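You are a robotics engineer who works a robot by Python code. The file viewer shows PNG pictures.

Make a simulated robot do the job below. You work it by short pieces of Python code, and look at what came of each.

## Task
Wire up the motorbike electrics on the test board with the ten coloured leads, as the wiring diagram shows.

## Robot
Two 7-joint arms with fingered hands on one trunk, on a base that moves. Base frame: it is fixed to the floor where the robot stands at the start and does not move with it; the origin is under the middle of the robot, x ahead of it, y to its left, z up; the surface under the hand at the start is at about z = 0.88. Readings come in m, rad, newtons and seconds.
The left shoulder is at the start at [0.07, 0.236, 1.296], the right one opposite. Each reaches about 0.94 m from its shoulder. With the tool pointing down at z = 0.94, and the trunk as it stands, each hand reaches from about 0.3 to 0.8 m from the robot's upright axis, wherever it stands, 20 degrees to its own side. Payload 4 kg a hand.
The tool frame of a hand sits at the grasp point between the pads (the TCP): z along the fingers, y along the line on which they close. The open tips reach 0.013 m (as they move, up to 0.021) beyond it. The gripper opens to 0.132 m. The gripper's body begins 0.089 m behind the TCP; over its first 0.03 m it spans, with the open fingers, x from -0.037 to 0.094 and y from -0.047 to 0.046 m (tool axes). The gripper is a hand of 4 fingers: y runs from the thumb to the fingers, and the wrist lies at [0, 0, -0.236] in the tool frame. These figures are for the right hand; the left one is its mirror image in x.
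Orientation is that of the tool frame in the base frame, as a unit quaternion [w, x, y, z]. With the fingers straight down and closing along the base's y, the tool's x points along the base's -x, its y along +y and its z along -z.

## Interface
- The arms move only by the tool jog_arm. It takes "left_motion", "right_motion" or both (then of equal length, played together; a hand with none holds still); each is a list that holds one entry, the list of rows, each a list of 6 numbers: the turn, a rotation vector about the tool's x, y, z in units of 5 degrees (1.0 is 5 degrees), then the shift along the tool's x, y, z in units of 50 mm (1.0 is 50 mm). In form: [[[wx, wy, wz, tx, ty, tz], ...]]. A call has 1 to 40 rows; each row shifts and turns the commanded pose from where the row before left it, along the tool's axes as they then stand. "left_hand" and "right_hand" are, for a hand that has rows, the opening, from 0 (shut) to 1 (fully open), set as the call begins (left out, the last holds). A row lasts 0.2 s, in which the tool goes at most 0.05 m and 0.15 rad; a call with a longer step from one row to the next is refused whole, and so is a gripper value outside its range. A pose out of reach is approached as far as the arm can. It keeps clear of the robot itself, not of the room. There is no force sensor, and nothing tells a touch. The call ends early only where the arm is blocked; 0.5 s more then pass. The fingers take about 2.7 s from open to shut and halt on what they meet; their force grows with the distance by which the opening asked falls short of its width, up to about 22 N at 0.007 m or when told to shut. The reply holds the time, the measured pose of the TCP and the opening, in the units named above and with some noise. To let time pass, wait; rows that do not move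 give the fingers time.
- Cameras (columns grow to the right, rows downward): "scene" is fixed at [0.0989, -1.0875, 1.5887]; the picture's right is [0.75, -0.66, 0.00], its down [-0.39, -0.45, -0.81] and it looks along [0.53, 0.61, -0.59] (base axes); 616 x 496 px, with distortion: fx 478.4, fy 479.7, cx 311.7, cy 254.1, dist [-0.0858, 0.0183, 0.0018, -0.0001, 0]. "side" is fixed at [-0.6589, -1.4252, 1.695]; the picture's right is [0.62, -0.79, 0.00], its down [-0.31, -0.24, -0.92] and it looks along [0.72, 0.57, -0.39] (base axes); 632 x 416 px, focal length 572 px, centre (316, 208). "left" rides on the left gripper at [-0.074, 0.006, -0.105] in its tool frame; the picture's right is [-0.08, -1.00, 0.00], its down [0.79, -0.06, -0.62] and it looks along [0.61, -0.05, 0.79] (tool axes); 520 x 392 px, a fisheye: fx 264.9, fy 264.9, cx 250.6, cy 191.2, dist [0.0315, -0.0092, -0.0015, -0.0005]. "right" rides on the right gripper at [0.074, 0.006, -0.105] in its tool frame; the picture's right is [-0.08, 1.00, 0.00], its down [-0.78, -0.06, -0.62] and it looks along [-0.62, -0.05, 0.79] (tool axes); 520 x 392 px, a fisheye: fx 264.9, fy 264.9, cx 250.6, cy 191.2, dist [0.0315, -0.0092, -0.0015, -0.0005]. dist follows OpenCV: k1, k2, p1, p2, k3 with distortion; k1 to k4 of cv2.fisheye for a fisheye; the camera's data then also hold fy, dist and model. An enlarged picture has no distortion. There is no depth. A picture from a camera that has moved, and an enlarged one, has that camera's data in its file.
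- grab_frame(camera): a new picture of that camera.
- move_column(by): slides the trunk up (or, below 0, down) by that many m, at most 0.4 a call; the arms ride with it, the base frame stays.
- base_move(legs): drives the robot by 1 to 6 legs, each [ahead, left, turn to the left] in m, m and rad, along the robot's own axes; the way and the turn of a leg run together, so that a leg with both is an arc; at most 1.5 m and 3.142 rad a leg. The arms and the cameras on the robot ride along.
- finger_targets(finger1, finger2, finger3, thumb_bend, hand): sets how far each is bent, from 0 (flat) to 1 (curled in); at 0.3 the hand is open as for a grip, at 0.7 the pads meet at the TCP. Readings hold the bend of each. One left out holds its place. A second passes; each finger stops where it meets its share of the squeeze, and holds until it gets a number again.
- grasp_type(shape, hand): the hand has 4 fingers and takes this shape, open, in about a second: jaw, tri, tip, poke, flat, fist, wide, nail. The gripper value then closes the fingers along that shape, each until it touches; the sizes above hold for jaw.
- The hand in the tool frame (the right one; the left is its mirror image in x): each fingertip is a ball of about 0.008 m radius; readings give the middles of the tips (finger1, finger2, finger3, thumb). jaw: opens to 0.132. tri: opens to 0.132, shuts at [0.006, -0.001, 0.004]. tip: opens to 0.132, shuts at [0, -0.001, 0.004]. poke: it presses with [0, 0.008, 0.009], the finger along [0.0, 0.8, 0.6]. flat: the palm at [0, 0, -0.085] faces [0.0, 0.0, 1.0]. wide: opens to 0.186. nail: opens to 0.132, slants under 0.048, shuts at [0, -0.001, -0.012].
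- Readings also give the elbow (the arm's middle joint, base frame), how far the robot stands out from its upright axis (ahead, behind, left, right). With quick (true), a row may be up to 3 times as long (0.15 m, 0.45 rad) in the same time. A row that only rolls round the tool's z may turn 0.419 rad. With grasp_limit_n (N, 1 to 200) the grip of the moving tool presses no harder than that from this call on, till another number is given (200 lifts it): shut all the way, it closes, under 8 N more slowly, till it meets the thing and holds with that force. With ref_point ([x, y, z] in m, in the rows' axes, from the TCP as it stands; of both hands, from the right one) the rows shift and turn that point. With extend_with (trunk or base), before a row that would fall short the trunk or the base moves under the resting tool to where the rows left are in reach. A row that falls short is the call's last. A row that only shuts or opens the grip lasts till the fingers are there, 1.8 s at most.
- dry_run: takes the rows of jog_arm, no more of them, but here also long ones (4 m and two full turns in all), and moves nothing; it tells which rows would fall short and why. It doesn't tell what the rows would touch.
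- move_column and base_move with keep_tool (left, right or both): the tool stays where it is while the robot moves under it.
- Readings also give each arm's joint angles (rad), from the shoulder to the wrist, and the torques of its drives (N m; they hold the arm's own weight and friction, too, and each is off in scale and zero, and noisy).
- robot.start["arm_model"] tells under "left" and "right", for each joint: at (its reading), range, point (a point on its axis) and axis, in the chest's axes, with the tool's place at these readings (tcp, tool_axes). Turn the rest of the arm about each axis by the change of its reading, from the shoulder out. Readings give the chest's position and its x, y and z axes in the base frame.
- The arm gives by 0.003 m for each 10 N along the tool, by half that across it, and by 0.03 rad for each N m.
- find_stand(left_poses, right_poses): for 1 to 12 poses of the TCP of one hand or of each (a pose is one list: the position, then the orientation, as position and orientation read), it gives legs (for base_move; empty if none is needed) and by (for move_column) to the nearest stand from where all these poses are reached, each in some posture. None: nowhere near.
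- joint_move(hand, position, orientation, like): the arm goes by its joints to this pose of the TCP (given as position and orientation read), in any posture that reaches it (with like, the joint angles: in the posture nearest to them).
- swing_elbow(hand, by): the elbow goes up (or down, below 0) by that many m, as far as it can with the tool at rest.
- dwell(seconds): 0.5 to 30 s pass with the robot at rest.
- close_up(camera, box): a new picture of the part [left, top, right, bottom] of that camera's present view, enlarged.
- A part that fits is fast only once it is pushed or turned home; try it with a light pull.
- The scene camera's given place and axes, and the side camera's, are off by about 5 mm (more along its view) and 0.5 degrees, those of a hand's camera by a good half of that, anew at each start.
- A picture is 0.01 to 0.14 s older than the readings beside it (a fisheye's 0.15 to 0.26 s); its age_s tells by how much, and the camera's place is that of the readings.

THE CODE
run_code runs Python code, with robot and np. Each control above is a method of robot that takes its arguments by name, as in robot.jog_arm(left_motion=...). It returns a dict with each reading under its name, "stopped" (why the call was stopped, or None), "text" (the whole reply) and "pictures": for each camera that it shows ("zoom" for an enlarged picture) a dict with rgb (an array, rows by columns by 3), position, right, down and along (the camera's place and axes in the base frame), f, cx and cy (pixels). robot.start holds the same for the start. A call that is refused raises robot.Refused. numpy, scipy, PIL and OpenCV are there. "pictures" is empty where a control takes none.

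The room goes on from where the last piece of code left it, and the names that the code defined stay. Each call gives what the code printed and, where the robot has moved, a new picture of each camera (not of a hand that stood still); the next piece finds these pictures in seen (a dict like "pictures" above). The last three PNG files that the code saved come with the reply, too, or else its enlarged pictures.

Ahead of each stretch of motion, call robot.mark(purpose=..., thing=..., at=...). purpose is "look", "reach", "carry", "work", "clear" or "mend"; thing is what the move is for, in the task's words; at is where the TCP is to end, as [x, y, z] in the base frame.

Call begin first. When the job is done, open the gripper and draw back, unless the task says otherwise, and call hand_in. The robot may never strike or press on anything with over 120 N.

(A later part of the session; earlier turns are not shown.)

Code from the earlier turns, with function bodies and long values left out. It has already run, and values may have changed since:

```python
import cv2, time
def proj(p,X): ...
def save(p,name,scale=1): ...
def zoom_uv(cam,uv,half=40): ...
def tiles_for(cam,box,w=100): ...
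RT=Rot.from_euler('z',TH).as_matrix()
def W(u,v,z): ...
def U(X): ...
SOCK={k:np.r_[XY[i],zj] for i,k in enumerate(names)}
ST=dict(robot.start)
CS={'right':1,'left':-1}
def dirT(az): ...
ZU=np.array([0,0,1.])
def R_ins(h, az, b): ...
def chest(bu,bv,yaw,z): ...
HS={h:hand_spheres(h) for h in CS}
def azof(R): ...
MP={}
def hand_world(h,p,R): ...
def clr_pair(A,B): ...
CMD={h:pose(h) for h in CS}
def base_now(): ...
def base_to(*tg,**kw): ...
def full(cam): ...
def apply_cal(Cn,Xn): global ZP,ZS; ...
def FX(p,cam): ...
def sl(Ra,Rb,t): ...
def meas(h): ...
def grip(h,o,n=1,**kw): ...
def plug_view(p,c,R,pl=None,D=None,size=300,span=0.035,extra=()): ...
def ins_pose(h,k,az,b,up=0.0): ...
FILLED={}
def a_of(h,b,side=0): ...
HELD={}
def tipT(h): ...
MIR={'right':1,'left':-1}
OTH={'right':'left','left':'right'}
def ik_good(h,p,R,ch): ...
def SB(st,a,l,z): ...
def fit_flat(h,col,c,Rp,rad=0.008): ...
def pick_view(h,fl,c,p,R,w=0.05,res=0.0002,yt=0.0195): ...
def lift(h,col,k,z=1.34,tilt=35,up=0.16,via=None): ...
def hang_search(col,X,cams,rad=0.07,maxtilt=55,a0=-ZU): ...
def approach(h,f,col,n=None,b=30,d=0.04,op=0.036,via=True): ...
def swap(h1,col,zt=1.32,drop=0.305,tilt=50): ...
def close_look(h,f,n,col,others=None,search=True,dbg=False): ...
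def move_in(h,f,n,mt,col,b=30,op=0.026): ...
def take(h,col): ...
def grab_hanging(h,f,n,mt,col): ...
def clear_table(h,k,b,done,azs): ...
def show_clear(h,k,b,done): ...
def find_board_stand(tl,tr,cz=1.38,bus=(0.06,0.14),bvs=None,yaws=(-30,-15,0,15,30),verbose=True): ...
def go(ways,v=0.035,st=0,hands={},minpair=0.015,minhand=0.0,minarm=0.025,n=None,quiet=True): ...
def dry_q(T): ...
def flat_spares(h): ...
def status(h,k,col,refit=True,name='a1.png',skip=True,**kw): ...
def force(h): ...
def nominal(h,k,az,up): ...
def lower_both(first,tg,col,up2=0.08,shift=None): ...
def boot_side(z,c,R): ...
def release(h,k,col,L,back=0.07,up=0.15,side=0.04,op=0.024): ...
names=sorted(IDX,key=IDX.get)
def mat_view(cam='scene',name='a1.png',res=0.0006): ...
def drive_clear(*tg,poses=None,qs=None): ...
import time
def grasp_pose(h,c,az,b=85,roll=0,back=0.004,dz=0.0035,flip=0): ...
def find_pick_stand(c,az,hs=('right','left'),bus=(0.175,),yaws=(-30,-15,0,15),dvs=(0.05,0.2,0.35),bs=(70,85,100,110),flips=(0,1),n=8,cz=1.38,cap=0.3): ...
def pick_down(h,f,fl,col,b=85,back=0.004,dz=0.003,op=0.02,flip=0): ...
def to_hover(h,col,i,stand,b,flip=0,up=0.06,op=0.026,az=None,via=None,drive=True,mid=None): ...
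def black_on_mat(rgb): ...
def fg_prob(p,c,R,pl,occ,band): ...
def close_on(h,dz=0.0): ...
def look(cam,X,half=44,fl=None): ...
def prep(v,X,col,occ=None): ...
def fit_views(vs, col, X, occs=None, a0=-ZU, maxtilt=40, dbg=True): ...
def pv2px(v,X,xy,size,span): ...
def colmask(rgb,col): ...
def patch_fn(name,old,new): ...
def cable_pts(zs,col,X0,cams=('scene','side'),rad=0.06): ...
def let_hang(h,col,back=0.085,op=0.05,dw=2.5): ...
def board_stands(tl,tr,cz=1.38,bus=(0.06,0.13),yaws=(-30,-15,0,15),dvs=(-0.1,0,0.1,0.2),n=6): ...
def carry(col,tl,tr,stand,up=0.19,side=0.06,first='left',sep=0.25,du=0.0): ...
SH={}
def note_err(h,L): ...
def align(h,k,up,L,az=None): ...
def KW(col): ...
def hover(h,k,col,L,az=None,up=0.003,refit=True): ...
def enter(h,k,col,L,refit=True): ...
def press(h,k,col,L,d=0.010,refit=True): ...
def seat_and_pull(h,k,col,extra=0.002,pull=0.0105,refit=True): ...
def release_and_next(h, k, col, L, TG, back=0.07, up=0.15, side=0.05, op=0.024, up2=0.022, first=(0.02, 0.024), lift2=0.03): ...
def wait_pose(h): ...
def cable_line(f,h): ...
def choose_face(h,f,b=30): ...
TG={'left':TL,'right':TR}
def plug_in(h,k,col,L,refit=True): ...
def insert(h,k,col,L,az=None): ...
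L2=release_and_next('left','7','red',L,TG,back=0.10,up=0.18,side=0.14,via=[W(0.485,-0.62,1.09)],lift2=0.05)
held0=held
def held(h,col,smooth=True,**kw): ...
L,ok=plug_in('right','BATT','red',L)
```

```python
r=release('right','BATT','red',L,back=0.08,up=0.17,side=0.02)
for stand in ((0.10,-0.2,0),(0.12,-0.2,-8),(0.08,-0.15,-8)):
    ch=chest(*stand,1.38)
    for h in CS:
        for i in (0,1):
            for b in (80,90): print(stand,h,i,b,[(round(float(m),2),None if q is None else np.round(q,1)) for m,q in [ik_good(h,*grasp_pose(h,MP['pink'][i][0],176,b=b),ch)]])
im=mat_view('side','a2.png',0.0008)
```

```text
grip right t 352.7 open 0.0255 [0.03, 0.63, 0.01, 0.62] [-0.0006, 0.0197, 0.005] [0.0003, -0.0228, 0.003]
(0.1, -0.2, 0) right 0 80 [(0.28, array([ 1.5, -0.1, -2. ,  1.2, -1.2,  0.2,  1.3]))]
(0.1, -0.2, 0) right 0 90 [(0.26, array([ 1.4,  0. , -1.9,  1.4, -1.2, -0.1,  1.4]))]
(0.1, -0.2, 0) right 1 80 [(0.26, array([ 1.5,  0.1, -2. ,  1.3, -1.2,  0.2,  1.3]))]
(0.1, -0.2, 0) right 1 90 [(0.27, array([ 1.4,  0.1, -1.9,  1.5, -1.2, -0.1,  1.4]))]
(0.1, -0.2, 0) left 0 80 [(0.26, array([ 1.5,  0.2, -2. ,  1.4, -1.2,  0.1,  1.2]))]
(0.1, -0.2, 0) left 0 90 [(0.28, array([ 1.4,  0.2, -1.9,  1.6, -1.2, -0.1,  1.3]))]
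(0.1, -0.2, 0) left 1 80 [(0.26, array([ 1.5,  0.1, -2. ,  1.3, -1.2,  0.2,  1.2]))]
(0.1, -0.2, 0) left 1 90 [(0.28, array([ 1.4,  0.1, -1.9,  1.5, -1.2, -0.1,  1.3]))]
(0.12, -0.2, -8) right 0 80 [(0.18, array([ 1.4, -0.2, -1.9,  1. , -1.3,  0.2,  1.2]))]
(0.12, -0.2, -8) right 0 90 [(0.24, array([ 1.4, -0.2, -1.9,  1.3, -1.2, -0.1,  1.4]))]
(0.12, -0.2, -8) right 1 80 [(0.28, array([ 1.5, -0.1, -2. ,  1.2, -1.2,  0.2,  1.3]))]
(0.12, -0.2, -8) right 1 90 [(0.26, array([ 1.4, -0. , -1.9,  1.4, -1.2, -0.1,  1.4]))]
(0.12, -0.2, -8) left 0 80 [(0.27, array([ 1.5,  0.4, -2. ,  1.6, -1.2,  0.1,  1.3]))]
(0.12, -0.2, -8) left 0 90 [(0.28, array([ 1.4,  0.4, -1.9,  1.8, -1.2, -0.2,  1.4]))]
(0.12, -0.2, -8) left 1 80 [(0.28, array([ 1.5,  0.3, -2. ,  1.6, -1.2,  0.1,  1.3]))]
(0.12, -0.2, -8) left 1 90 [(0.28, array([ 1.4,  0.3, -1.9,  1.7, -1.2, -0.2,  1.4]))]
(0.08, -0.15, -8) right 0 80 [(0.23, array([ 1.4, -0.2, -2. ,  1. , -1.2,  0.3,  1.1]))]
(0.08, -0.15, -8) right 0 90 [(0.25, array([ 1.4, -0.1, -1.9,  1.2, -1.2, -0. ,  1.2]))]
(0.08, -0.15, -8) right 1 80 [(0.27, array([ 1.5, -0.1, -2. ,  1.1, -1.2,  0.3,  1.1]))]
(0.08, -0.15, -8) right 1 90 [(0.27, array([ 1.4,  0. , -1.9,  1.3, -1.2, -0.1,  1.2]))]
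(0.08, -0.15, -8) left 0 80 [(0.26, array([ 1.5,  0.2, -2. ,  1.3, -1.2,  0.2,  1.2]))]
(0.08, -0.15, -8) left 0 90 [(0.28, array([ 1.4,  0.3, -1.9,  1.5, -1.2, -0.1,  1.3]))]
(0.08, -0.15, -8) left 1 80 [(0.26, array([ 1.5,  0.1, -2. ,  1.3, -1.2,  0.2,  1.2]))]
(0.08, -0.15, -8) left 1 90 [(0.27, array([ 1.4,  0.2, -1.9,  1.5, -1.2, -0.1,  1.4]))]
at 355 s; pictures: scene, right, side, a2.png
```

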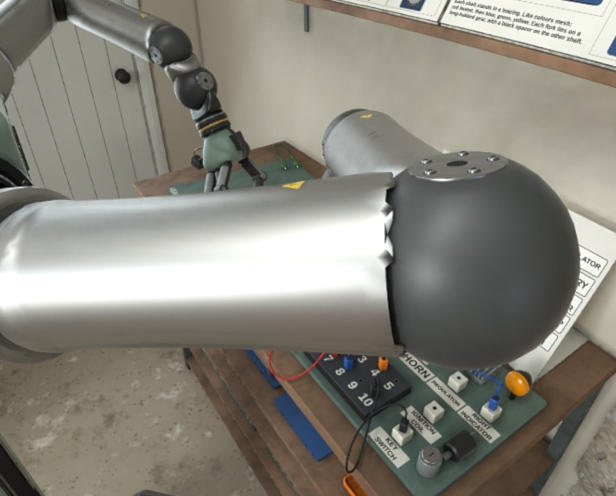

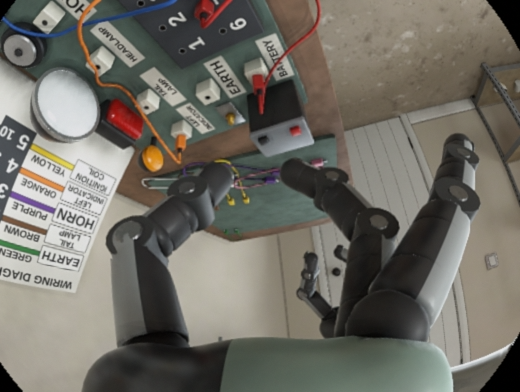

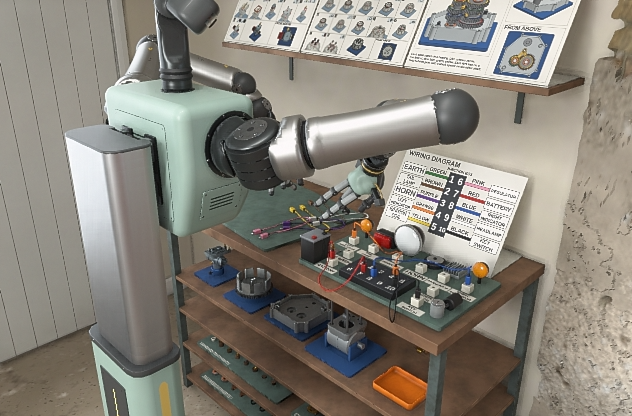

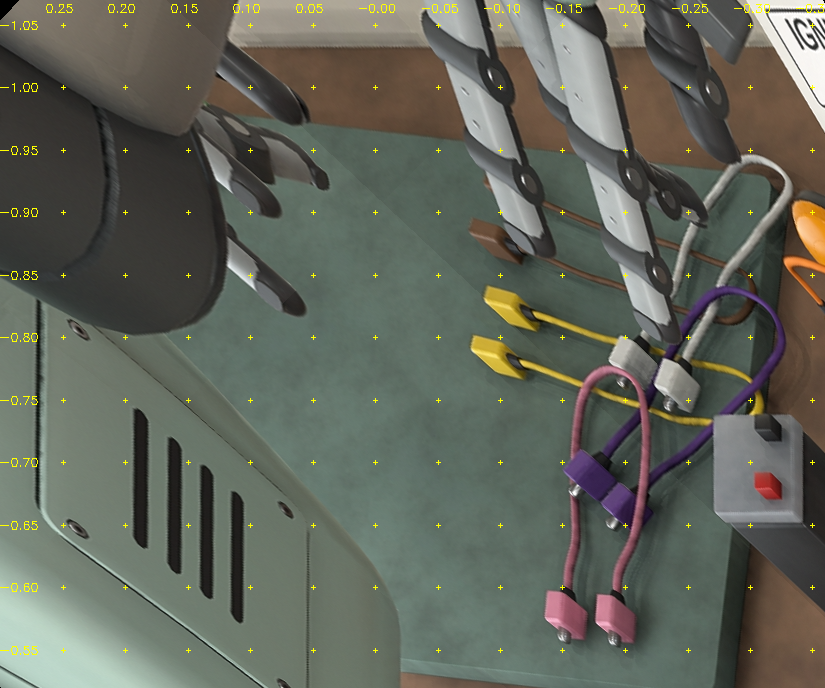

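```python
AH={'a':0.53}
def top_pose(h,st,tilt=12,z=1.345): return SB(st,AH['a'],-0.08*MIR[h],z),R_ins(h,st[2]+50*MIR[h],tilt)
def wait_pose(h):
    st=base_now(); X=top_pose(OTH[h],st)[0]+dirT(st[2]-50*MIR[h])*0.05; az=st[2]+45*MIR[h]; p=X-dirT(az)*0.14; p[2]=1.07
    return p,R_ins(h,az,31)
patch_fn('swap',"SB(st,0.50,","SB(st,AH['a'],")
def hover_fit(h,col,i,b,flip=0,rad=0.008):
    f,z,fl=fit_flat(h,col,*MP[col][i],rad=rad); pg,Rg=grasp_pose(h,f['c'],azof(f['R']),b=b,flip=flip)
    save(np.hstack([plug_view(z,f['c'],f['R'],size=500,span=0.035),cv2.resize(pick_view(h,fl,f['c'],pg,Rg),(500,500))]),'a1.png'); return f,fl
r=to_hover('left','pink',0,(0.09,-0.19,0),90)
if r is not None: f,fl=hover_fit('left','pink',0,90)
```

```text
drive clearance 0.116 max base u 0.09
base [ 0.089 -0.194 -0.128] None t 357.8
 sim left jm,arm,hand,err [0.298 0.264 0.069 0.   ] [ 1.65  0.23 -1.99  1.67 -1.17  0.04  1.4 ]
 sim right jm,arm,hand,err [0.198 0.261 0.134 0.   ] [ 1.56  0.78 -1.67  2.32 -1.06 -0.43  0.63]
 sim rows 18 pair -0.009
 NOT CLEAR {'left': array([0.298, 0.264, 0.069, 0.   ]), 'right': array([0.198, 0.261, 0.134, 0.   ])} -0.009
at 358 s; pictures: scene, right, left, side
```

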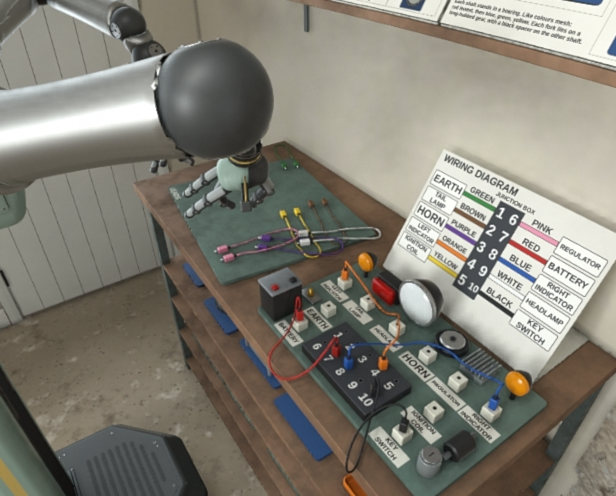

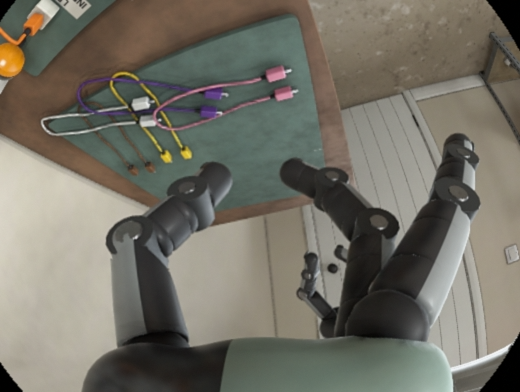

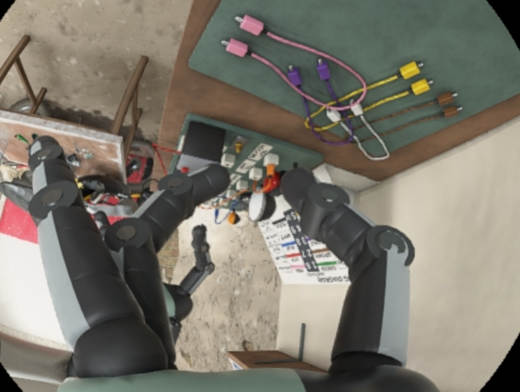

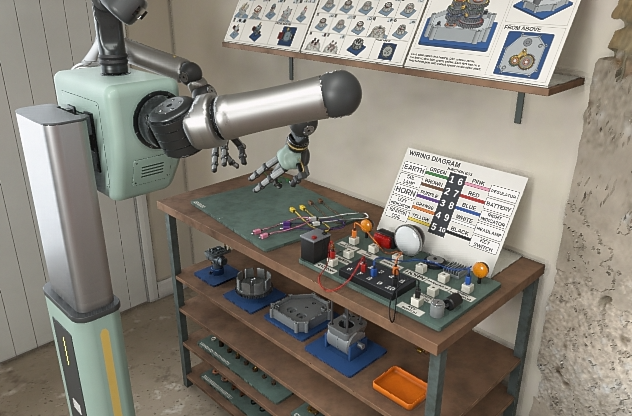

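```python
from scipy import ndimage as ndi
from scipy.sparse import coo_matrix
from scipy.sparse.csgraph import dijkstra
def mosaic(cam,P,sc=5):
    # undistorted virtual picture of the region around points P, built from enlarged tiles
    fl=full(cam); uv=proj(fl,P); box=[uv[:,0].min(),uv[:,1].min(),uv[:,0].max(),uv[:,1].max()]
    return [FX(t,cam) for t in tiles_for(cam,box,125)]
def sample(tiles,masks,P):
    out=np.zeros(len(P),np.float32); got=np.zeros(len(P),bool)
    for t,m in zip(tiles,masks):
        uv=proj(t,P); H_,W_=m.shape; ok=(uv[:,0]>1)&(uv[:,0]<W_-2)&(uv[:,1]>1)&(uv[:,1]<H_-2)&~got
        out[ok]=m[np.int32(uv[ok,1]+0.5),np.int32(uv[ok,0]+0.5)]; got|=ok
    return np.where(got,out,0.3)
BOXP=np.array([W(u,v,z) for u in (0.47,0.86) for v in (-0.9,-0.38) for z in (0.88,1.02)])
def trace(col,TS,res=0.003,ends=None):
    ends=ends or [k for k in FILLED if FILLED[k]==col]; A,B=[U(SOCK[k])+[0,0,0.035] for k in ends]
    lo=np.array([0.45,min(A[1],B[1])-0.12,0.87]); hi=np.array([0.87,max(A[1],B[1])+0.12,1.03]); ax=[np.arange(a,b,res) for a,b in zip(lo,hi)]; G=np.stack(np.meshgrid(*ax,indexing='ij'),-1); sh=G.shape[:3]; P=G.reshape(-1,3)@RT.T; cost=np.zeros(len(P),np.float32)
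    for cam,tiles in TS.items():
        ms=[]
        for t in tiles:
            m=colmask(t['rgb'],col).astype(np.uint8); pxm=t['f']/np.linalg.norm(SOCK['3']-t['position']); ms.append(np.exp(-0.5*(cv2.distanceTransform(1-m,cv2.DIST_L2,3)/pxm/0.0018)**2))
        cost+=1-sample(tiles,ms,P)
    keep=np.where(cost<len(TS)-0.55)[0]; idx=-np.ones(len(P),int); idx[keep]=np.arange(len(keep)); I=idx.reshape(sh); w=0.05+cost[keep]**1.5; rows=[];cols=[];vals=[]; ijk=np.array(np.unravel_index(keep,sh)).T
    for d in [(a,b,c) for a in (-1,0,1) for b in (-1,0,1) for c in (-1,0,1) if (a,b,c)>(0,0,0)]:
        q=ijk+d; ok=((q>=0)&(q<sh)).all(1); j=np.full(len(q),-1); j[ok]=I[tuple(q[ok].T)]; ok=j>=0; rows.append(np.where(ok)[0]); cols.append(j[ok]); vals.append((w[ok]+w[j[ok]])*np.linalg.norm(d))
    g=coo_matrix((np.concatenate(vals),(np.concatenate(rows),np.concatenate(cols))),shape=(len(keep),)*2).tocsr(); Q=G.reshape(-1,3)[keep]; a,b=[int(np.argmin(np.linalg.norm(Q-x,axis=1))) for x in (A,B)]
    dist,pred=dijkstra(g,directed=False,indices=a,return_predecessors=True)
    if not np.isfinite(dist[b]): print(col,'no path'); return None
    path=[b]
    while path[-1]!=a: path.append(pred[path[-1]])
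    X=ndi.gaussian_filter1d(Q[path[::-1]],1.5,axis=0,mode='nearest'); print(col,'len',round(np.linalg.norm(np.diff(X,axis=0),axis=1).sum(),3),'cost',round(float(cost[keep][path].mean()),2),'zmax',round(X[:,2].max(),3)); return X
CAB={}
def trace_all(cols,cams=('scene','side')):
    TS={c:mosaic(c,BOXP) for c in cams}
    for col in cols:
        X=trace(col,TS)
        if X is not None: CAB[col]=X
    draw_cables(); return TS
CRGB=dict(blue=(40,90,255),orange=(255,140,0),red=(255,0,0),black=(0,0,0),pink=(255,120,200),purple=(150,50,220),white=(170,170,170),yellow=(210,200,0),brown=(140,80,30),green=(0,170,0))
def draw_cables(name='a2.png',hands=()):
    s=2000; im=np.full((int(0.44*s),int(0.56*s),3),240,np.uint8); px=lambda q:(int((-0.36-q[1])*s),int((0.88-q[0])*s))
    for k in names: q=U(SOCK[k]); cv2.circle(im,px(q),13,CRGB.get(FILLED.get(k),(90,90,90)),-1 if k in FILLED else 2); cv2.putText(im,k,(px(q)[0]+14,px(q)[1]+22),0,0.5,(0,0,0),1,cv2.LINE_AA)
    for col,X in CAB.items():
        cv2.polylines(im,[np.int32([px(q) for q in X])],False,CRGB[col],3,cv2.LINE_AA)
        for q in X[4::9]: cv2.putText(im,f'{(q[2]-ZS)*1000:.0f}',(px(q)[0]+4,px(q)[1]-5),0,0.45,CRGB[col],1,cv2.LINE_AA)
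    for S in hands:
        for q in S:
            if q[2]-q[3]<ZS+0.075: cv2.circle(im,px(U(q[:3])),int(q[3]*s),(0,150,150),1,cv2.LINE_AA)
    save(im,name)
t0=time.time(); TS=trace_all(['blue','orange','red']); print(time.time()-t0)
b=look('scene',SOCK['3']+ZU*0.03,125)['rgb']; save(b,'a1.png',1.6)
```

```text
blue len 0.342 cost 0.01 zmax 0.96
orange len 0.34 cost 0.0 zmax 0.966
red len 0.299 cost 0.0 zmax 0.951
18.247173309326172
at 358 s; pictures: a2.png, a1.png
```

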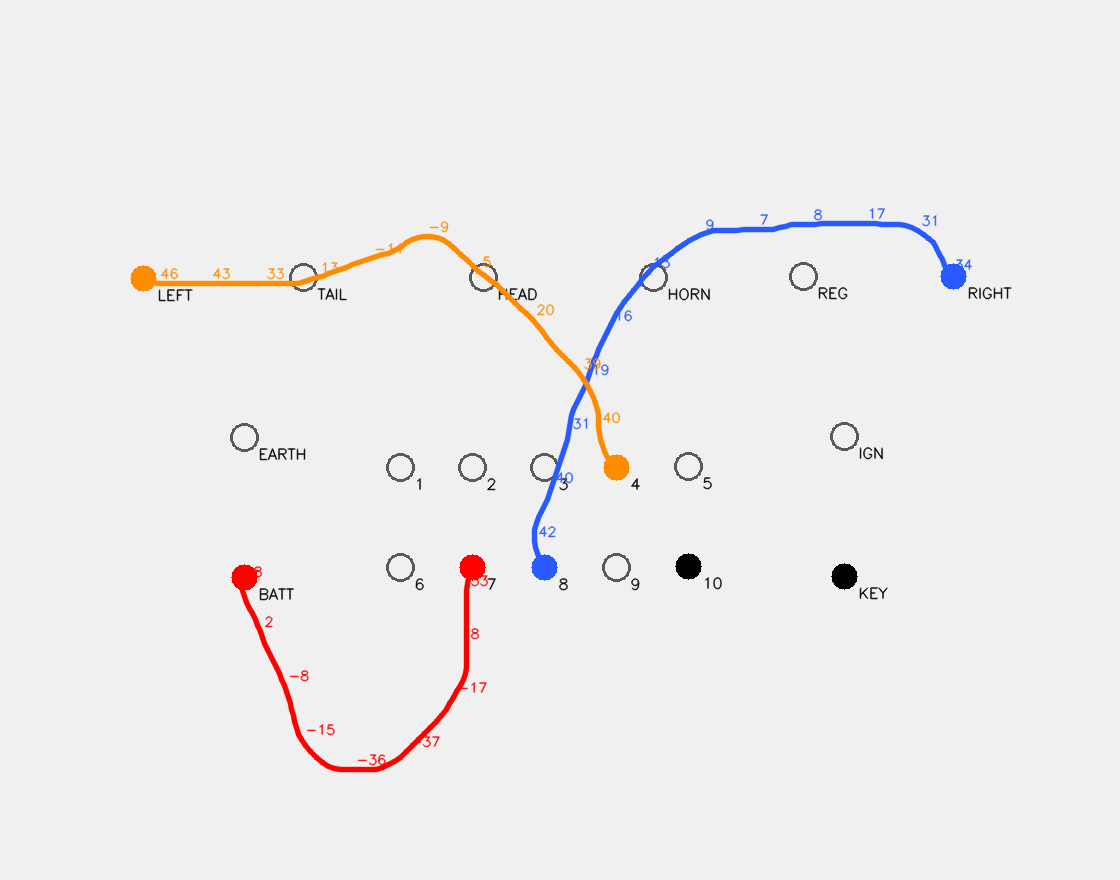

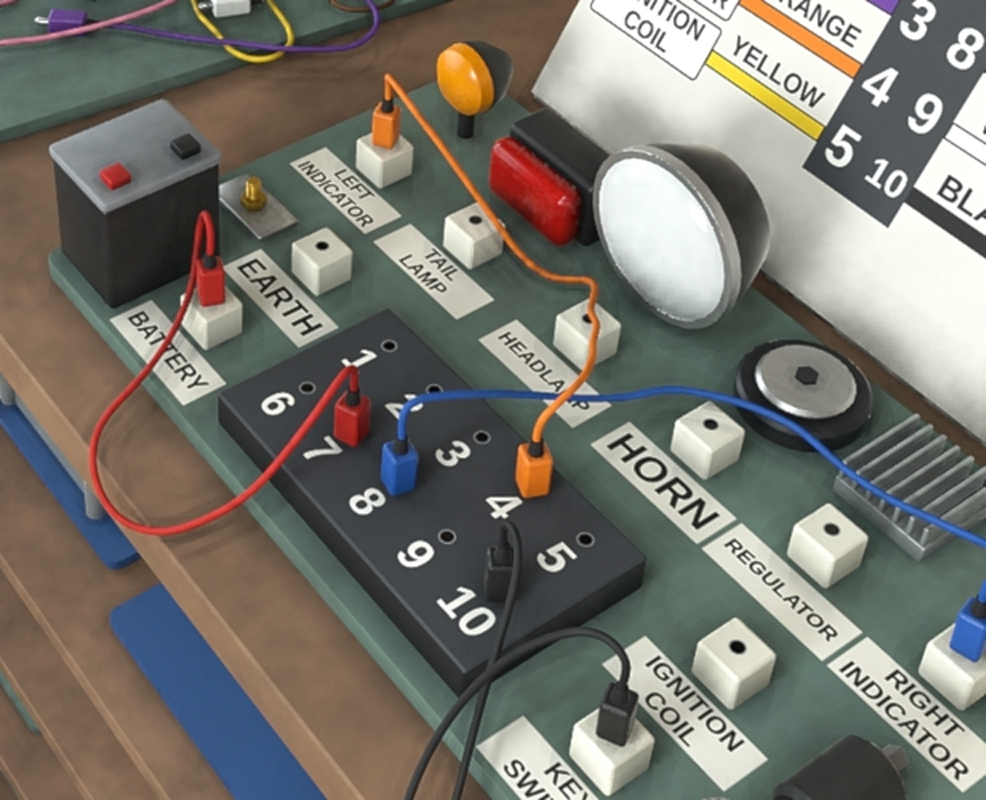

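```python
WP={'d':0.14,'az':45}
def wait_pose(h):
    st=base_now(); X=top_pose(OTH[h],st)[0]+dirT(st[2]-50*MIR[h])*0.05; az=st[2]+WP['az']*MIR[h]; p=X-dirT(az)*WP['d']; p[2]=1.07+(WP['d']-0.14)*0.3
    return p,R_ins(h,az,31)
def to_hover(h,col,i,stand,b,flip=0,up=0.06,op=0.026,az=None,via=None,drive=True,mid=None):
    c,Rp=MP[col][i]; az=azof(Rp) if az is None else az; pg,Rg=grasp_pose(h,c,az,b=b,flip=flip)
    robot.mark(purpose='reach',thing=col+' lead on the mat',at=[float(x) for x in pg])
    if drive:
        legs=([mid] if mid else [])+[stand]
        if not drive_clear(*legs): return None
        base_to(*legs)
    o=OTH[h]; p,R=CMD[h]; top=top_pose(h,base_now())
    for d,a in ((0.14,45),(0.17,55),(0.20,60),(0.24,65),(0.28,70)):
        WP.update(d=d,az=a); wp=wait_pose(o); So=hand_world(o,*wp)
        cl=min(clr_pair(So,hand_world(h,pg+(top[0]-pg)*[s*s,s*s,s],sl(Rg,top[1],s*s))) for s in np.linspace(0,1,9))
        if cl>0.05: break
    print(' wait',WP,round(cl,3))
    w={h:[(pg+ZU*0.15+(p-pg)*[0.15,0.15,0],sl(R,Rg,0.8)) if via is None else via,(pg+ZU*up,Rg)],o:[wp]}
    return go(w,st=2,hands={h:op/0.132,o:0.036/0.132},quiet=False)
r=to_hover('left','pink',0,None,90,drive=False)
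if r is not None: f,fl=hover_fit('left','pink',0,90)
```

```text
wait {'d': 0.2, 'az': 60} 0.054
 sim left jm,arm,hand,err [0.298 0.264 0.069 0.   ] [ 1.65  0.23 -1.99  1.67 -1.17  0.04  1.4 ]
 sim right jm,arm,hand,err [0.218 0.269 0.111 0.   ] [ 1.48  1.09 -1.53  2.29 -1.03 -0.12  0.1 ]
 sim rows 18 pair 0.053
 ran left t 362.2 err [-0.6 -1.8  0.2] 0.26 open 0.0272 q [ 1.74  0.19 -2.11  1.72 -1.05  0.09  1.46]
 ran right t 362.2 err [ 0.5 -1.7 -1.2] 0.23 open 0.0371 q [ 1.92  1.04 -2.05  2.32 -0.79 -0.09  0.16]
 flat [ 0.5757 -0.1543  0.8961] az 174.3 pitch 0.5 [0.15] [0.77]
at 362 s; pictures: scene, right, left, side, a1.png
```

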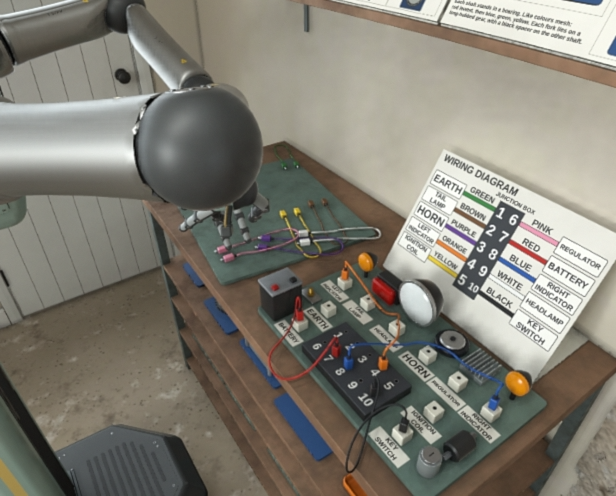

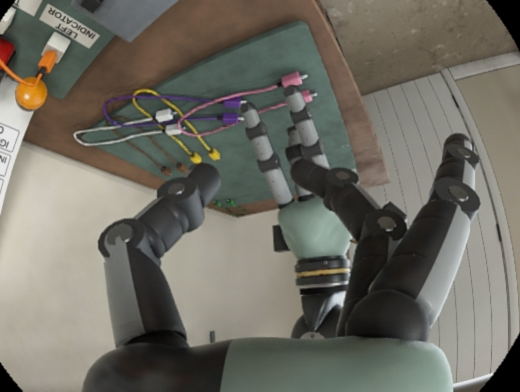

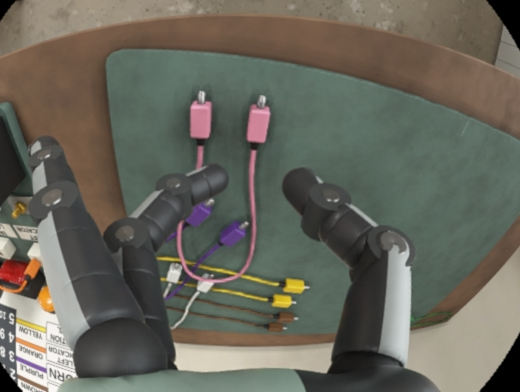

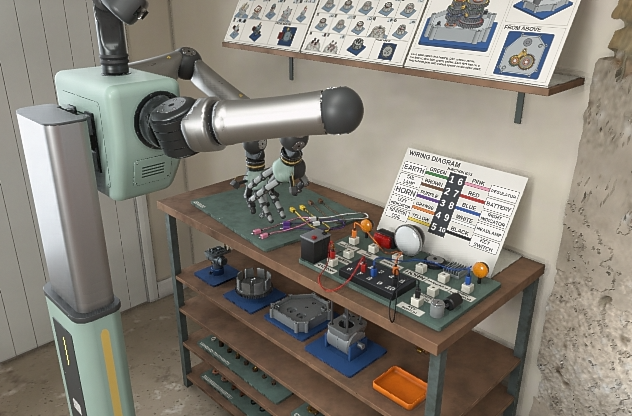

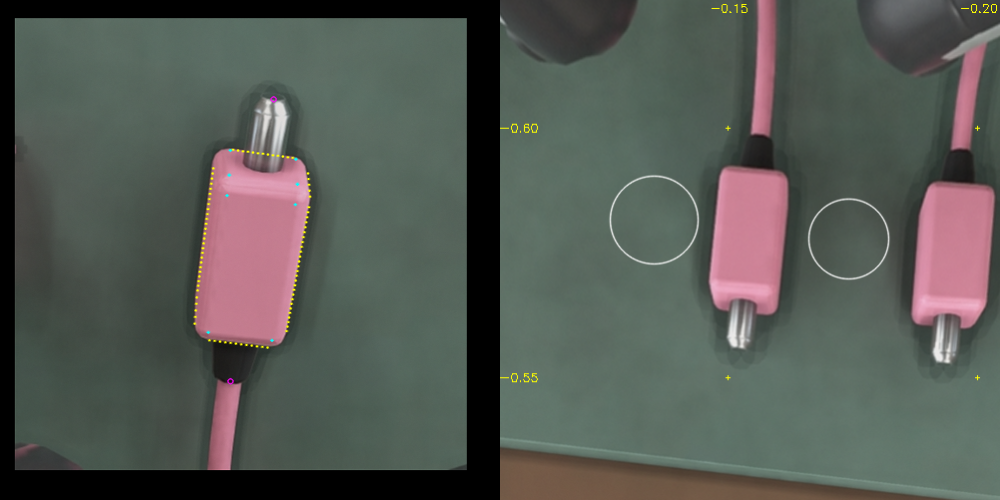

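```python
def pick(h,f,fl,col,b,flip=0,dz=0.0025,back=0.0035):
    pin=pick_down(h,f,fl,col,b=b,dz=dz,back=back,flip=flip)
    if pin is None or abs(pin[1])>3 or not -7<pin[0]<0 or pin[2]>5.6: print('  CHECK'); return False
    return grip(h,0.0)[h+'_opening']>0.006
def lift_and_find(h,col,z=1.35,via=None,up=0.16):
    lift(h,col,None,z=z,tilt=12,up=up,via=via)
    if ST[h+'_opening']<0.005: print('LOST'); return None
    pm,Rm=meas(h); X=pm-ZU*0.385+dirT(base_now()[2]+50*MIR[h])*0.05
    return hang_search(col,X,['scene','side','left','right'],rad=0.06)
if pick('left',f,fl,'pink',90): f=lift_and_find('left','pink',z=1.36)
```

```text
ran left t 363.9 err [-0.5 -0.5  1.4] 0.31 open 0.0201 q [ 1.64  0.16 -2.19  1.62 -0.96  0.04  1.37]
 pinch in plug axes [-2.9 -1.4  3.3] [0.16] [0.77] tq [20.72, 0.59, 8.02, 0.4, 0.36, -0.32, -0.15]
 grip left t 365.4 open 0.0105 [0.03, 0.67, 0.01, 0.66] [-0.0003, 0.013, 0.0051] [-0.0004, -0.0166, 0.0029]
 sim left jm,arm,hand,err [0.231 0.213 0.014 0.   ] [ 2.5   0.4  -2.    1.66 -1.23  0.76  0.43]
 sim rows 18 pair 0.055
 dry: every row is in reach
 ran left t 369.6 err [-1.2 -2.6  1.5] 0.1 open 0.0112 q [ 2.5   0.41 -2.    1.69 -1.22  0.75  0.45]
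left 372.2 0.0112 tip [0.15, 0.69, 0.25, 0.66] [[-0.0232, 0.0886, -0.0008], [-0.0001, 0.0105, 0.0039], [0.0231, 0.0781, 0.0027], [0.0003, -0.0124, 0.0025]]
 none in scene
 cands [(179, 9, 60), (181, 10, 58), (191, 9, 59), (1021, 23, 46)]
 hang [ 0.6758 -0.1521  0.9736] ['side', 'left', 'right'] [0.35, 0.34, 0.28] tilt 9.4 toward 43 n az 60.3
at 374 s; pictures: scene, left, side, a1.png
```

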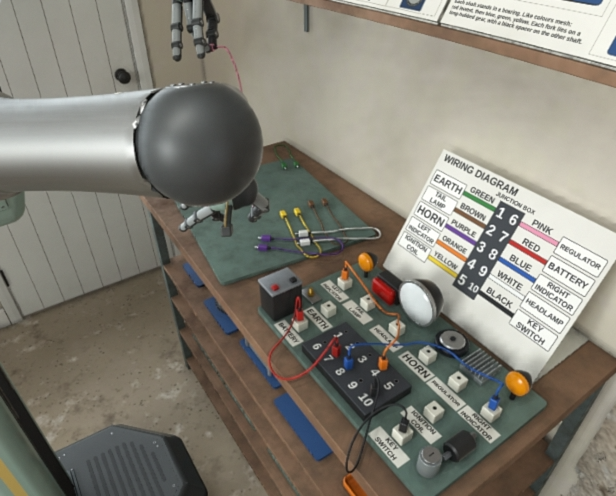

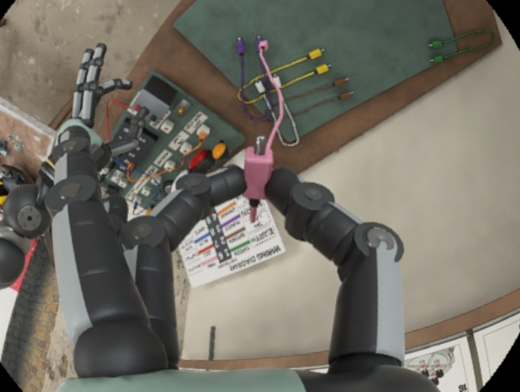

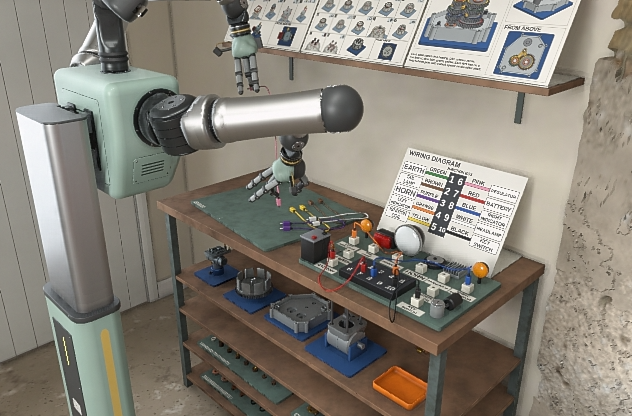

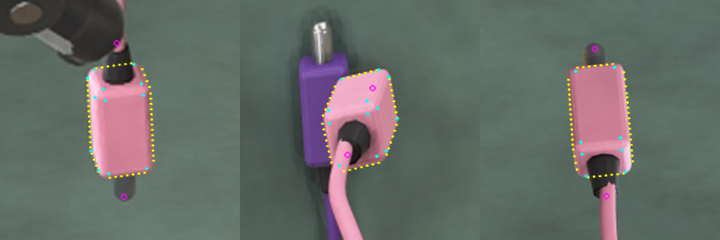

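```python
def grab(h,f,col):
    n=approach(h,f,col)
    if n is None: return False
    f2,mt=close_look(h,f,n,col); G.update(f2=f2,mt=mt,n=n)
    if np.linalg.norm(f2['c']-f['c'])>0.012: print('  MOVED'); return False
    if f2['sd']>0.003 and np.linalg.norm(f2['c']-f['c'])<0.006: f2['c']=(f2['c']+f['c'])/2
    return grab_hanging(h,f2,n,mt,col)
def swap_hang(h1,col,tilt):
    if not swap(h1,col,tilt=tilt): return None
    let_hang(h1,col); return hang_search(col,CMD[OTH[h1]][0]+dirT(base_now()[2]-70*MIR[h1])*0.03-ZU*0.345,['scene','side','left','right'],rad=0.06)
G={}
ok=grab('right',f,'pink'); print(ok)
if ok: fA=swap_hang('left','pink',55)
```

```text
faces [(0.39, 60, 0.79, 0.155, 0.078, 0.016), (0.1, -30, 0.28, 0.13, 0.083, 0.003)]
 sim right jm,arm,hand,err [0.237 0.15  0.054 0.   ] [ 1.08  0.64 -1.42  1.79 -0.76 -0.39 -0.25]
 sim rows 11 pair 0.183
 dry: every row is in reach
 ran right t 378.2 err [-0.2 -0.2 -0.6] 0.24 open 0.0371 q [ 1.53  0.58 -2.04  1.84 -0.42 -0.28  0.01]
  side partly hidden 0.62
  left partly hidden 0.52
 hang [ 0.6664 -0.1578  0.9731] ['right'] [171.6] tilt 3.8 toward 37 n az 57.7
 depth 169.6 sd 4.0
 dry: every row is in reach
 ran right t 379.7 err [-0.4 -1.3 -1.4] 0.25 open 0.0253 q [ 1.56  0.44 -1.98  1.75 -0.58 -0.25  0.18]
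  left partly hidden 0.55
 hang [ 0.6645 -0.1567  0.9735] ['right', 'scene', 'side'] [143.2 140.7 150.5] tilt 5.0 toward 46 n az 56.6
 depth 141.7 sd 3.2
 pinch in plug axes [-5.3  2.2 -0. ] by last look [-5.7 -0.   0. ]
 grip right t 381.3 open 0.0094 [0.12, 0.68, 0.1, 0.68] [0.0, 0.0127, 0.0053] [-0.0003, -0.012, 0.0029]
 held right b 28.7 side -2.5 pinch [-4.7  2.  -0.4] tip [12.7 -0.1 26.9] dd -0.6 q [5.2, 3.4, 2.4] 0.7 1.8
True
 sim right jm,arm,hand,err [0.253 0.189 0.09  0.   ] [ 2.39  0.41 -1.95  1.73 -1.21  0.65  0.5 ]
 sim left jm,arm,hand,err [0.247 0.217 0.104 0.   ] [ 0.96  0.73 -1.43  1.96 -0.39 -0.45 -0.34]
 sim rows 17 pair 0.055
 span 0.371 0.383
 dry: every row is in reach
 ran right t 385.8 err [ 0.4 -0.8  1.4] 0.23 open 0.0094 q [ 2.37  0.42 -1.91  1.74 -1.24  0.62  0.5 ]
 ran left t 385.8 err [ 0.  -1.   0.2] 0.21 open 0.0111 q [ 1.52  0.62 -2.16  1.98  0.01 -0.43 -0.05]
 grip left t 387.8 open 0.0498 [0.04, 0.55, 0.03, 0.55] [0.0009, 0.0322, 0.0056] [-0.0005, -0.034, 0.0043]
 cands [(121, 19, 79), (148, 19, 78), (188, 20, 77), (363, 20, 1)]
 hang [ 0.6347 -0.2228  0.9657] ['scene', 'side', 'left', 'right'] [0.59, 0.4, 0.64, 0.57] tilt 18.9 toward 179 n az 78.8
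at 392 s; pictures: scene, right, left, side, a2.png, a1.png
```

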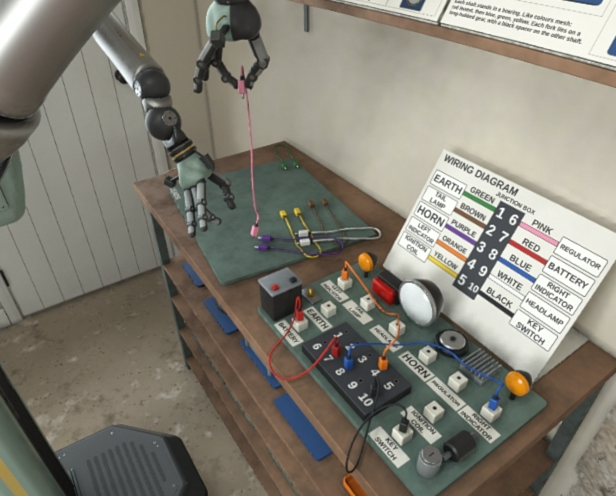

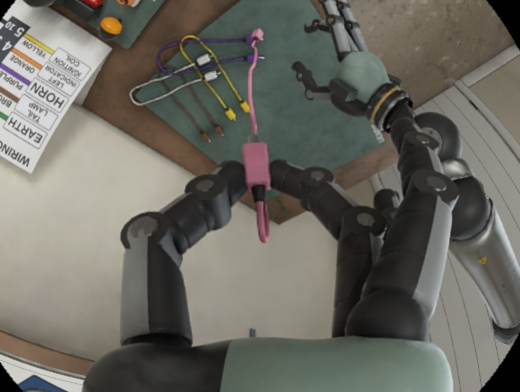

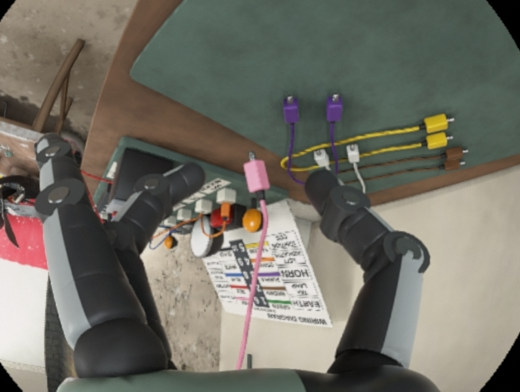

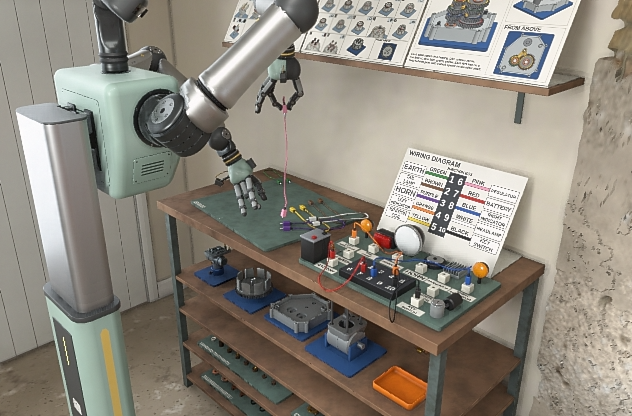

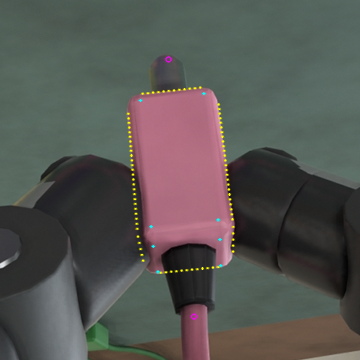

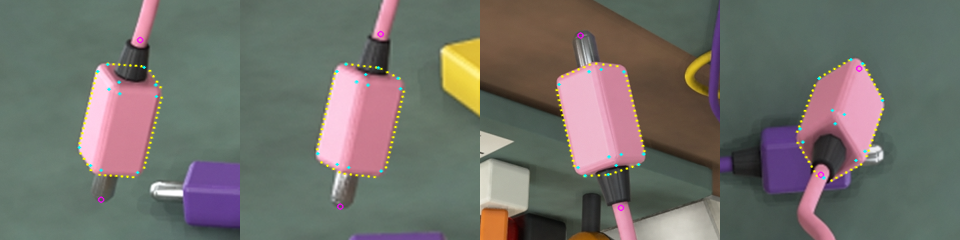

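```python
ok=grab('left',fA,'pink'); print(ok)
def clear2(h,k,b,done,azs=None):
    azs=(np.arange(-110,61,10) if h=='left' else np.arange(-60,111,10)) if azs is None else azs
    t=clear_table(h,k,b,done,azs); C=np.vstack([X for X in CAB.values()]); cb=[]; deep=[]
    for az in azs:
        p,R=ins_pose(h,k,az,b,-0.001); P=U(HS[h][:,:3]@R.T+p); r=HS[h][:,3]; dxy=np.linalg.norm(P[:,None,:2]-C[None,:,:2],axis=2); over=dxy<r[:,None]+0.002
        low=P[:,None,2]-np.sqrt(np.clip((r[:,None]+0.002)**2-dxy**2,0,None)); deep.append(np.where(over,C[None,:,2]-low,-0.099).max())
    print(h,k); print('  az  ',' '.join(f'{x:4.0f}' for x in t[:,0]))
    for n,i in (('stat',1),('plug',2),('stub',3),('view',4)): print(' ',n,' '.join(f'{min(x*1000,99):4.0f}' for x in t[:,i]))
    print('  push',' '.join(f'{x*1000:4.0f}' for x in deep))
clear2('right','REG',29,list(FILLED)); clear2('left','6',30,list(FILLED))
```

```text
faces [(0.36, -101, 0.42, 0.117, 0.072, 0.022), (-0.06, -12, 0.31, 0.001, 0.059, -0.005)]
 sim left jm,arm,hand,err [0.393 0.173 0.073 0.   ] [ 1.48  0.22 -1.95  0.98 -1.06  0.8  -0.82]
 sim rows 13 pair 0.12
 dry: every row is in reach
 ran left t 396.2 err [-1.2 -0.1  0.4] 0.22 open 0.0351 q [ 1.64  0.22 -2.29  1.16 -0.56  0.92 -0.44]
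 hang [ 0.6369 -0.2237  0.9653] ['left', 'scene', 'side', 'right'] [168.5 169.2 169.7 170.6] tilt 18.9 toward 178 n az 78.0
 depth 169.8 sd 0.8
 dry: every row is in reach
 ran left t 397.7 err [-0.2 -1.2  0.9] 0.31 open 0.0264 q [ 1.62  0.14 -2.26  1.12 -0.57  0.91 -0.4 ]
 hang [ 0.637  -0.2238  0.9652] ['left', 'scene', 'side', 'right'] [130.9 132.9 133.3 133.9] tilt 18.9 toward 178 n az 78.0
 depth 133.3 sd 0.8
 pinch in plug axes [-4.5 -0.4  0.2] by last look [-4.5 -0.5  0.1]
 grip left t 399.2 open 0.0103 [0.06, 0.69, 0.08, 0.66] [0.0, 0.0103, 0.0044] [-0.0004, -0.0137, 0.0034]
 held left b 30.0 side -1.8 pinch [-2.6 -0.1 -2.5] tip [-14.   -1.6  23.7] dd -3.2 q [4.1, 4.7, 2.8] 0.6 1.7
True
right REG
  az    -60  -50  -40  -30  -20  -10    0   10   20   30   40   50   60   70   80   90  100  110
  stat    8    8    8   11   14   11   20   23   18   10    9    9   11   15   13   11   11   -1
  plug   42   31   29   34   34   32   26   21   18   13   19   21   24   34   32   34   39   32
  stub   25    5   -2   12   11   18   18    8   11   11   12   16   19   17   18   23   18    9
  view   21   21   21   21   22   23   23   23   22   21   21   20   21   22   21   16   18   22
  push   -5   -8  -17  -20   -9    0    9  -23  -13  -19  -15   -6   -2   -0   -0   -1   -1   -1
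left 6
  az   -110 -100  -90  -80  -70  -60  -50  -40  -30  -20  -10    0   10   20   30   40   50   60
  stat    5   -0   -0   -0    0   12   19   19   19   19   10    8    8    8    8    8    8   10
  plug   17   21   23   20   17   14   11    8    5    1   -2   -5   -7   -8   -7   -2    3    7
  stub    6   14   20   19   16   16   17   14   11    8    3   -7   -7  -13   -7   -6   -5   -0
  view   18   18   16   18   18   18   18   18   18   18   18   18   18   18   18   18   13    8
  push  -24  -25  -39  -45  -47  -48  -61  -34   -8    9   13   15   16   15   11   -1   27   14
at 400 s; pictures: scene, left, side, a1.png, a2.png
```

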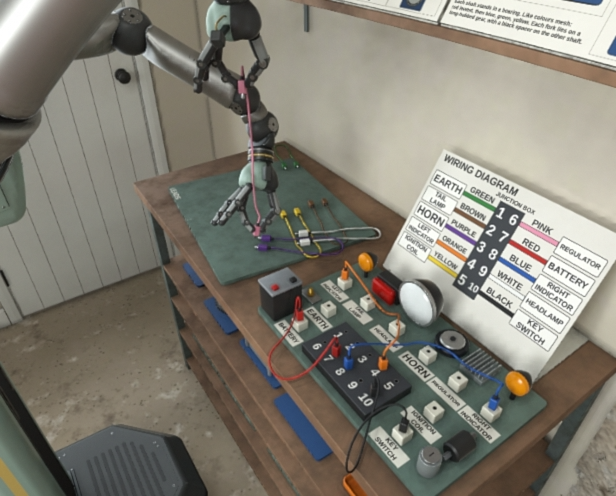

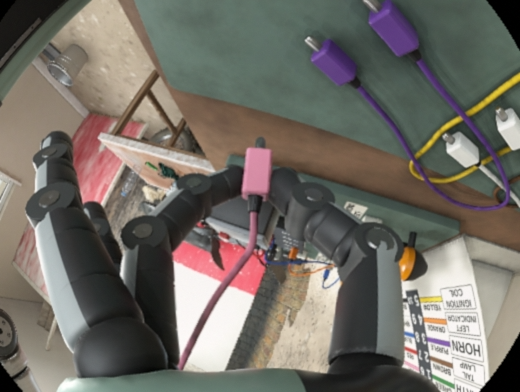

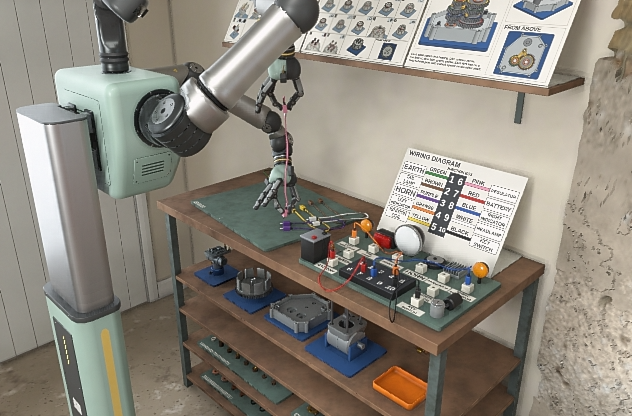

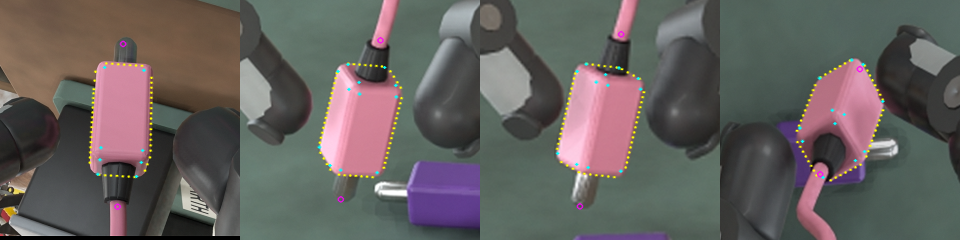

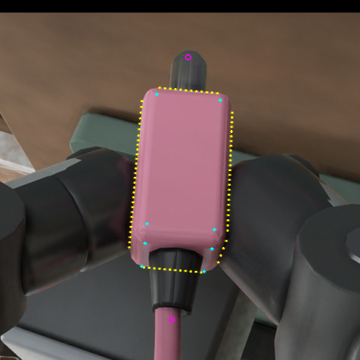

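```python
HELD['left']['ds']+= [HELD['left']['ds'][0]+0.0030]*2
def take(h,col):
    r=grip(h,0.0)
    if r[h+'_opening']<0.004: print(' MISSED'); return False
    H=HELD[h]; s=(H['c']+a_of(h,H['b'],0)*0.021)@np.array([-0.42*CS[h],0,0.9075]); H['ds']=[s,s] if G.get('sd',1)<0.0016 else []
    z,f=held(h,col,coarse_=True); save(plug_view(z,f['c'],f['R'],size=360,span=0.026),'a2.png'); return True
patch_fn('move_in',"Rp=plug_R(g['R'][:,0],n)","Rp=plug_R(g['R'][:,0],n); G['sd']=g['sd']")
TL=('6',-52); TR=('REG',10); TG={'left':TL,'right':TR}
stand=board_stands(TL,TR,bus=(0.09,0.16),yaws=(-30,-15,0),dvs=(-0.1,0,0.1,0.2))
ok=carry('pink',TL,TR,stand,first='left',du=-0.02); print(ok,U(SH['v']))
if ok:
    for h in CS: z,f=held(h,'pink')
    r=lower_both('left',TG,'pink',up2=0.11,shift=W(-0.11,-0.09,0))
    if r is not None: L=status('left','6','pink',skip=False)
```

```text
(0.344, 0.37, [1.7, 1.55], (0.09, -0.46, 0))
(0.337, 0.32, [1.9, 1.82], (0.16, -0.46, 0))
(0.334, 0.34, [1.87, 1.57], (0.09, -0.56, 0))
(0.327, 0.37, [1.74, 1.42], (0.16, -0.33, -15))
(0.316, 0.32, [1.96, 1.5], (0.09, -0.66, 0))
(0.307, 0.38, [1.81, 1.22], (0.09, -0.41, -15))
 sim right jm,arm,hand,err [0.223 0.21  0.142 0.   ] [ 1.77  1.05 -1.75  1.85 -1.12 -0.19  0.59]
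 sim left jm,arm,hand,err [0.397 0.184 0.075 0.   ] [ 1.77  0.28 -1.7   2.01 -1.06 -0.24  0.8 ]
 sim rows 14 pair 0.117
 span 0.343
 ran right t 403.4 err [-1.5 -3.8 -0.1] 0.18 open 0.009 q [ 2.06  1.   -2.13  1.88 -0.96 -0.11  0.66]
 ran left t 403.4 err [-1.9 -2.9 -0.9] 0.36 open 0.0109 q [ 1.92  0.24 -1.86  2.03 -0.91 -0.19  0.87]
 drive clearance 0.138 max base u 0.09
base [ 0.092 -0.462 -0.185] None t 406.1
True [-0.    -0.005  0.   ]
 held right b 31.9 side -2.6 pinch [-4.6  3.6  1.1] tip [12.7  1.5 27. ] dd 1.1 q [3.9, 2.6, 2.9] 0.7 2.9
 held left b 26.0 side -2.6 pinch [-2.4 -0.4 -2.7] tip [-12.7  -1.7  24.4] dd -0.0 q [2.7, 2.4, 2.9] 0.6 0.8
 sim left jm,arm,hand,err [0.466 0.157 0.038 0.   ] [ 1.35  0.24 -1.7   1.72 -1.   -0.46  0.42]
 sim right jm,arm,hand,err [0.404 0.219 0.114 0.   ] [ 1.29  1.46 -1.45  2.07 -0.92 -0.31  0.32]
 sim rows 10 pair 0.123
 ran left t 410.5 err [ 0.7  1.3 -1.9] 0.12 open 0.1048 q [ 1.62  0.15 -2.06  1.77 -0.72 -0.32  0.62]
 ran right t 410.5 err [1.3 0.8 0.4] 0.33 open 0.1037 q [ 1.95  1.44 -2.17  2.08 -0.83 -0.29  0.35]
 held left b 27.4 side -2.4 pinch [-2.4 -0.3 -2.8] tip [-13.3  -1.7  23.9] dd -1.0 q [2.8, 4.9, 2.3] 0.7 1.9
  6: up0 20.0 fwd -0.8 lat -1.1 up 20.6 tilt f-1.3 l2.4 holes 6 F 0.0
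at 410 s; pictures: scene, right, left, side, a1.png
```

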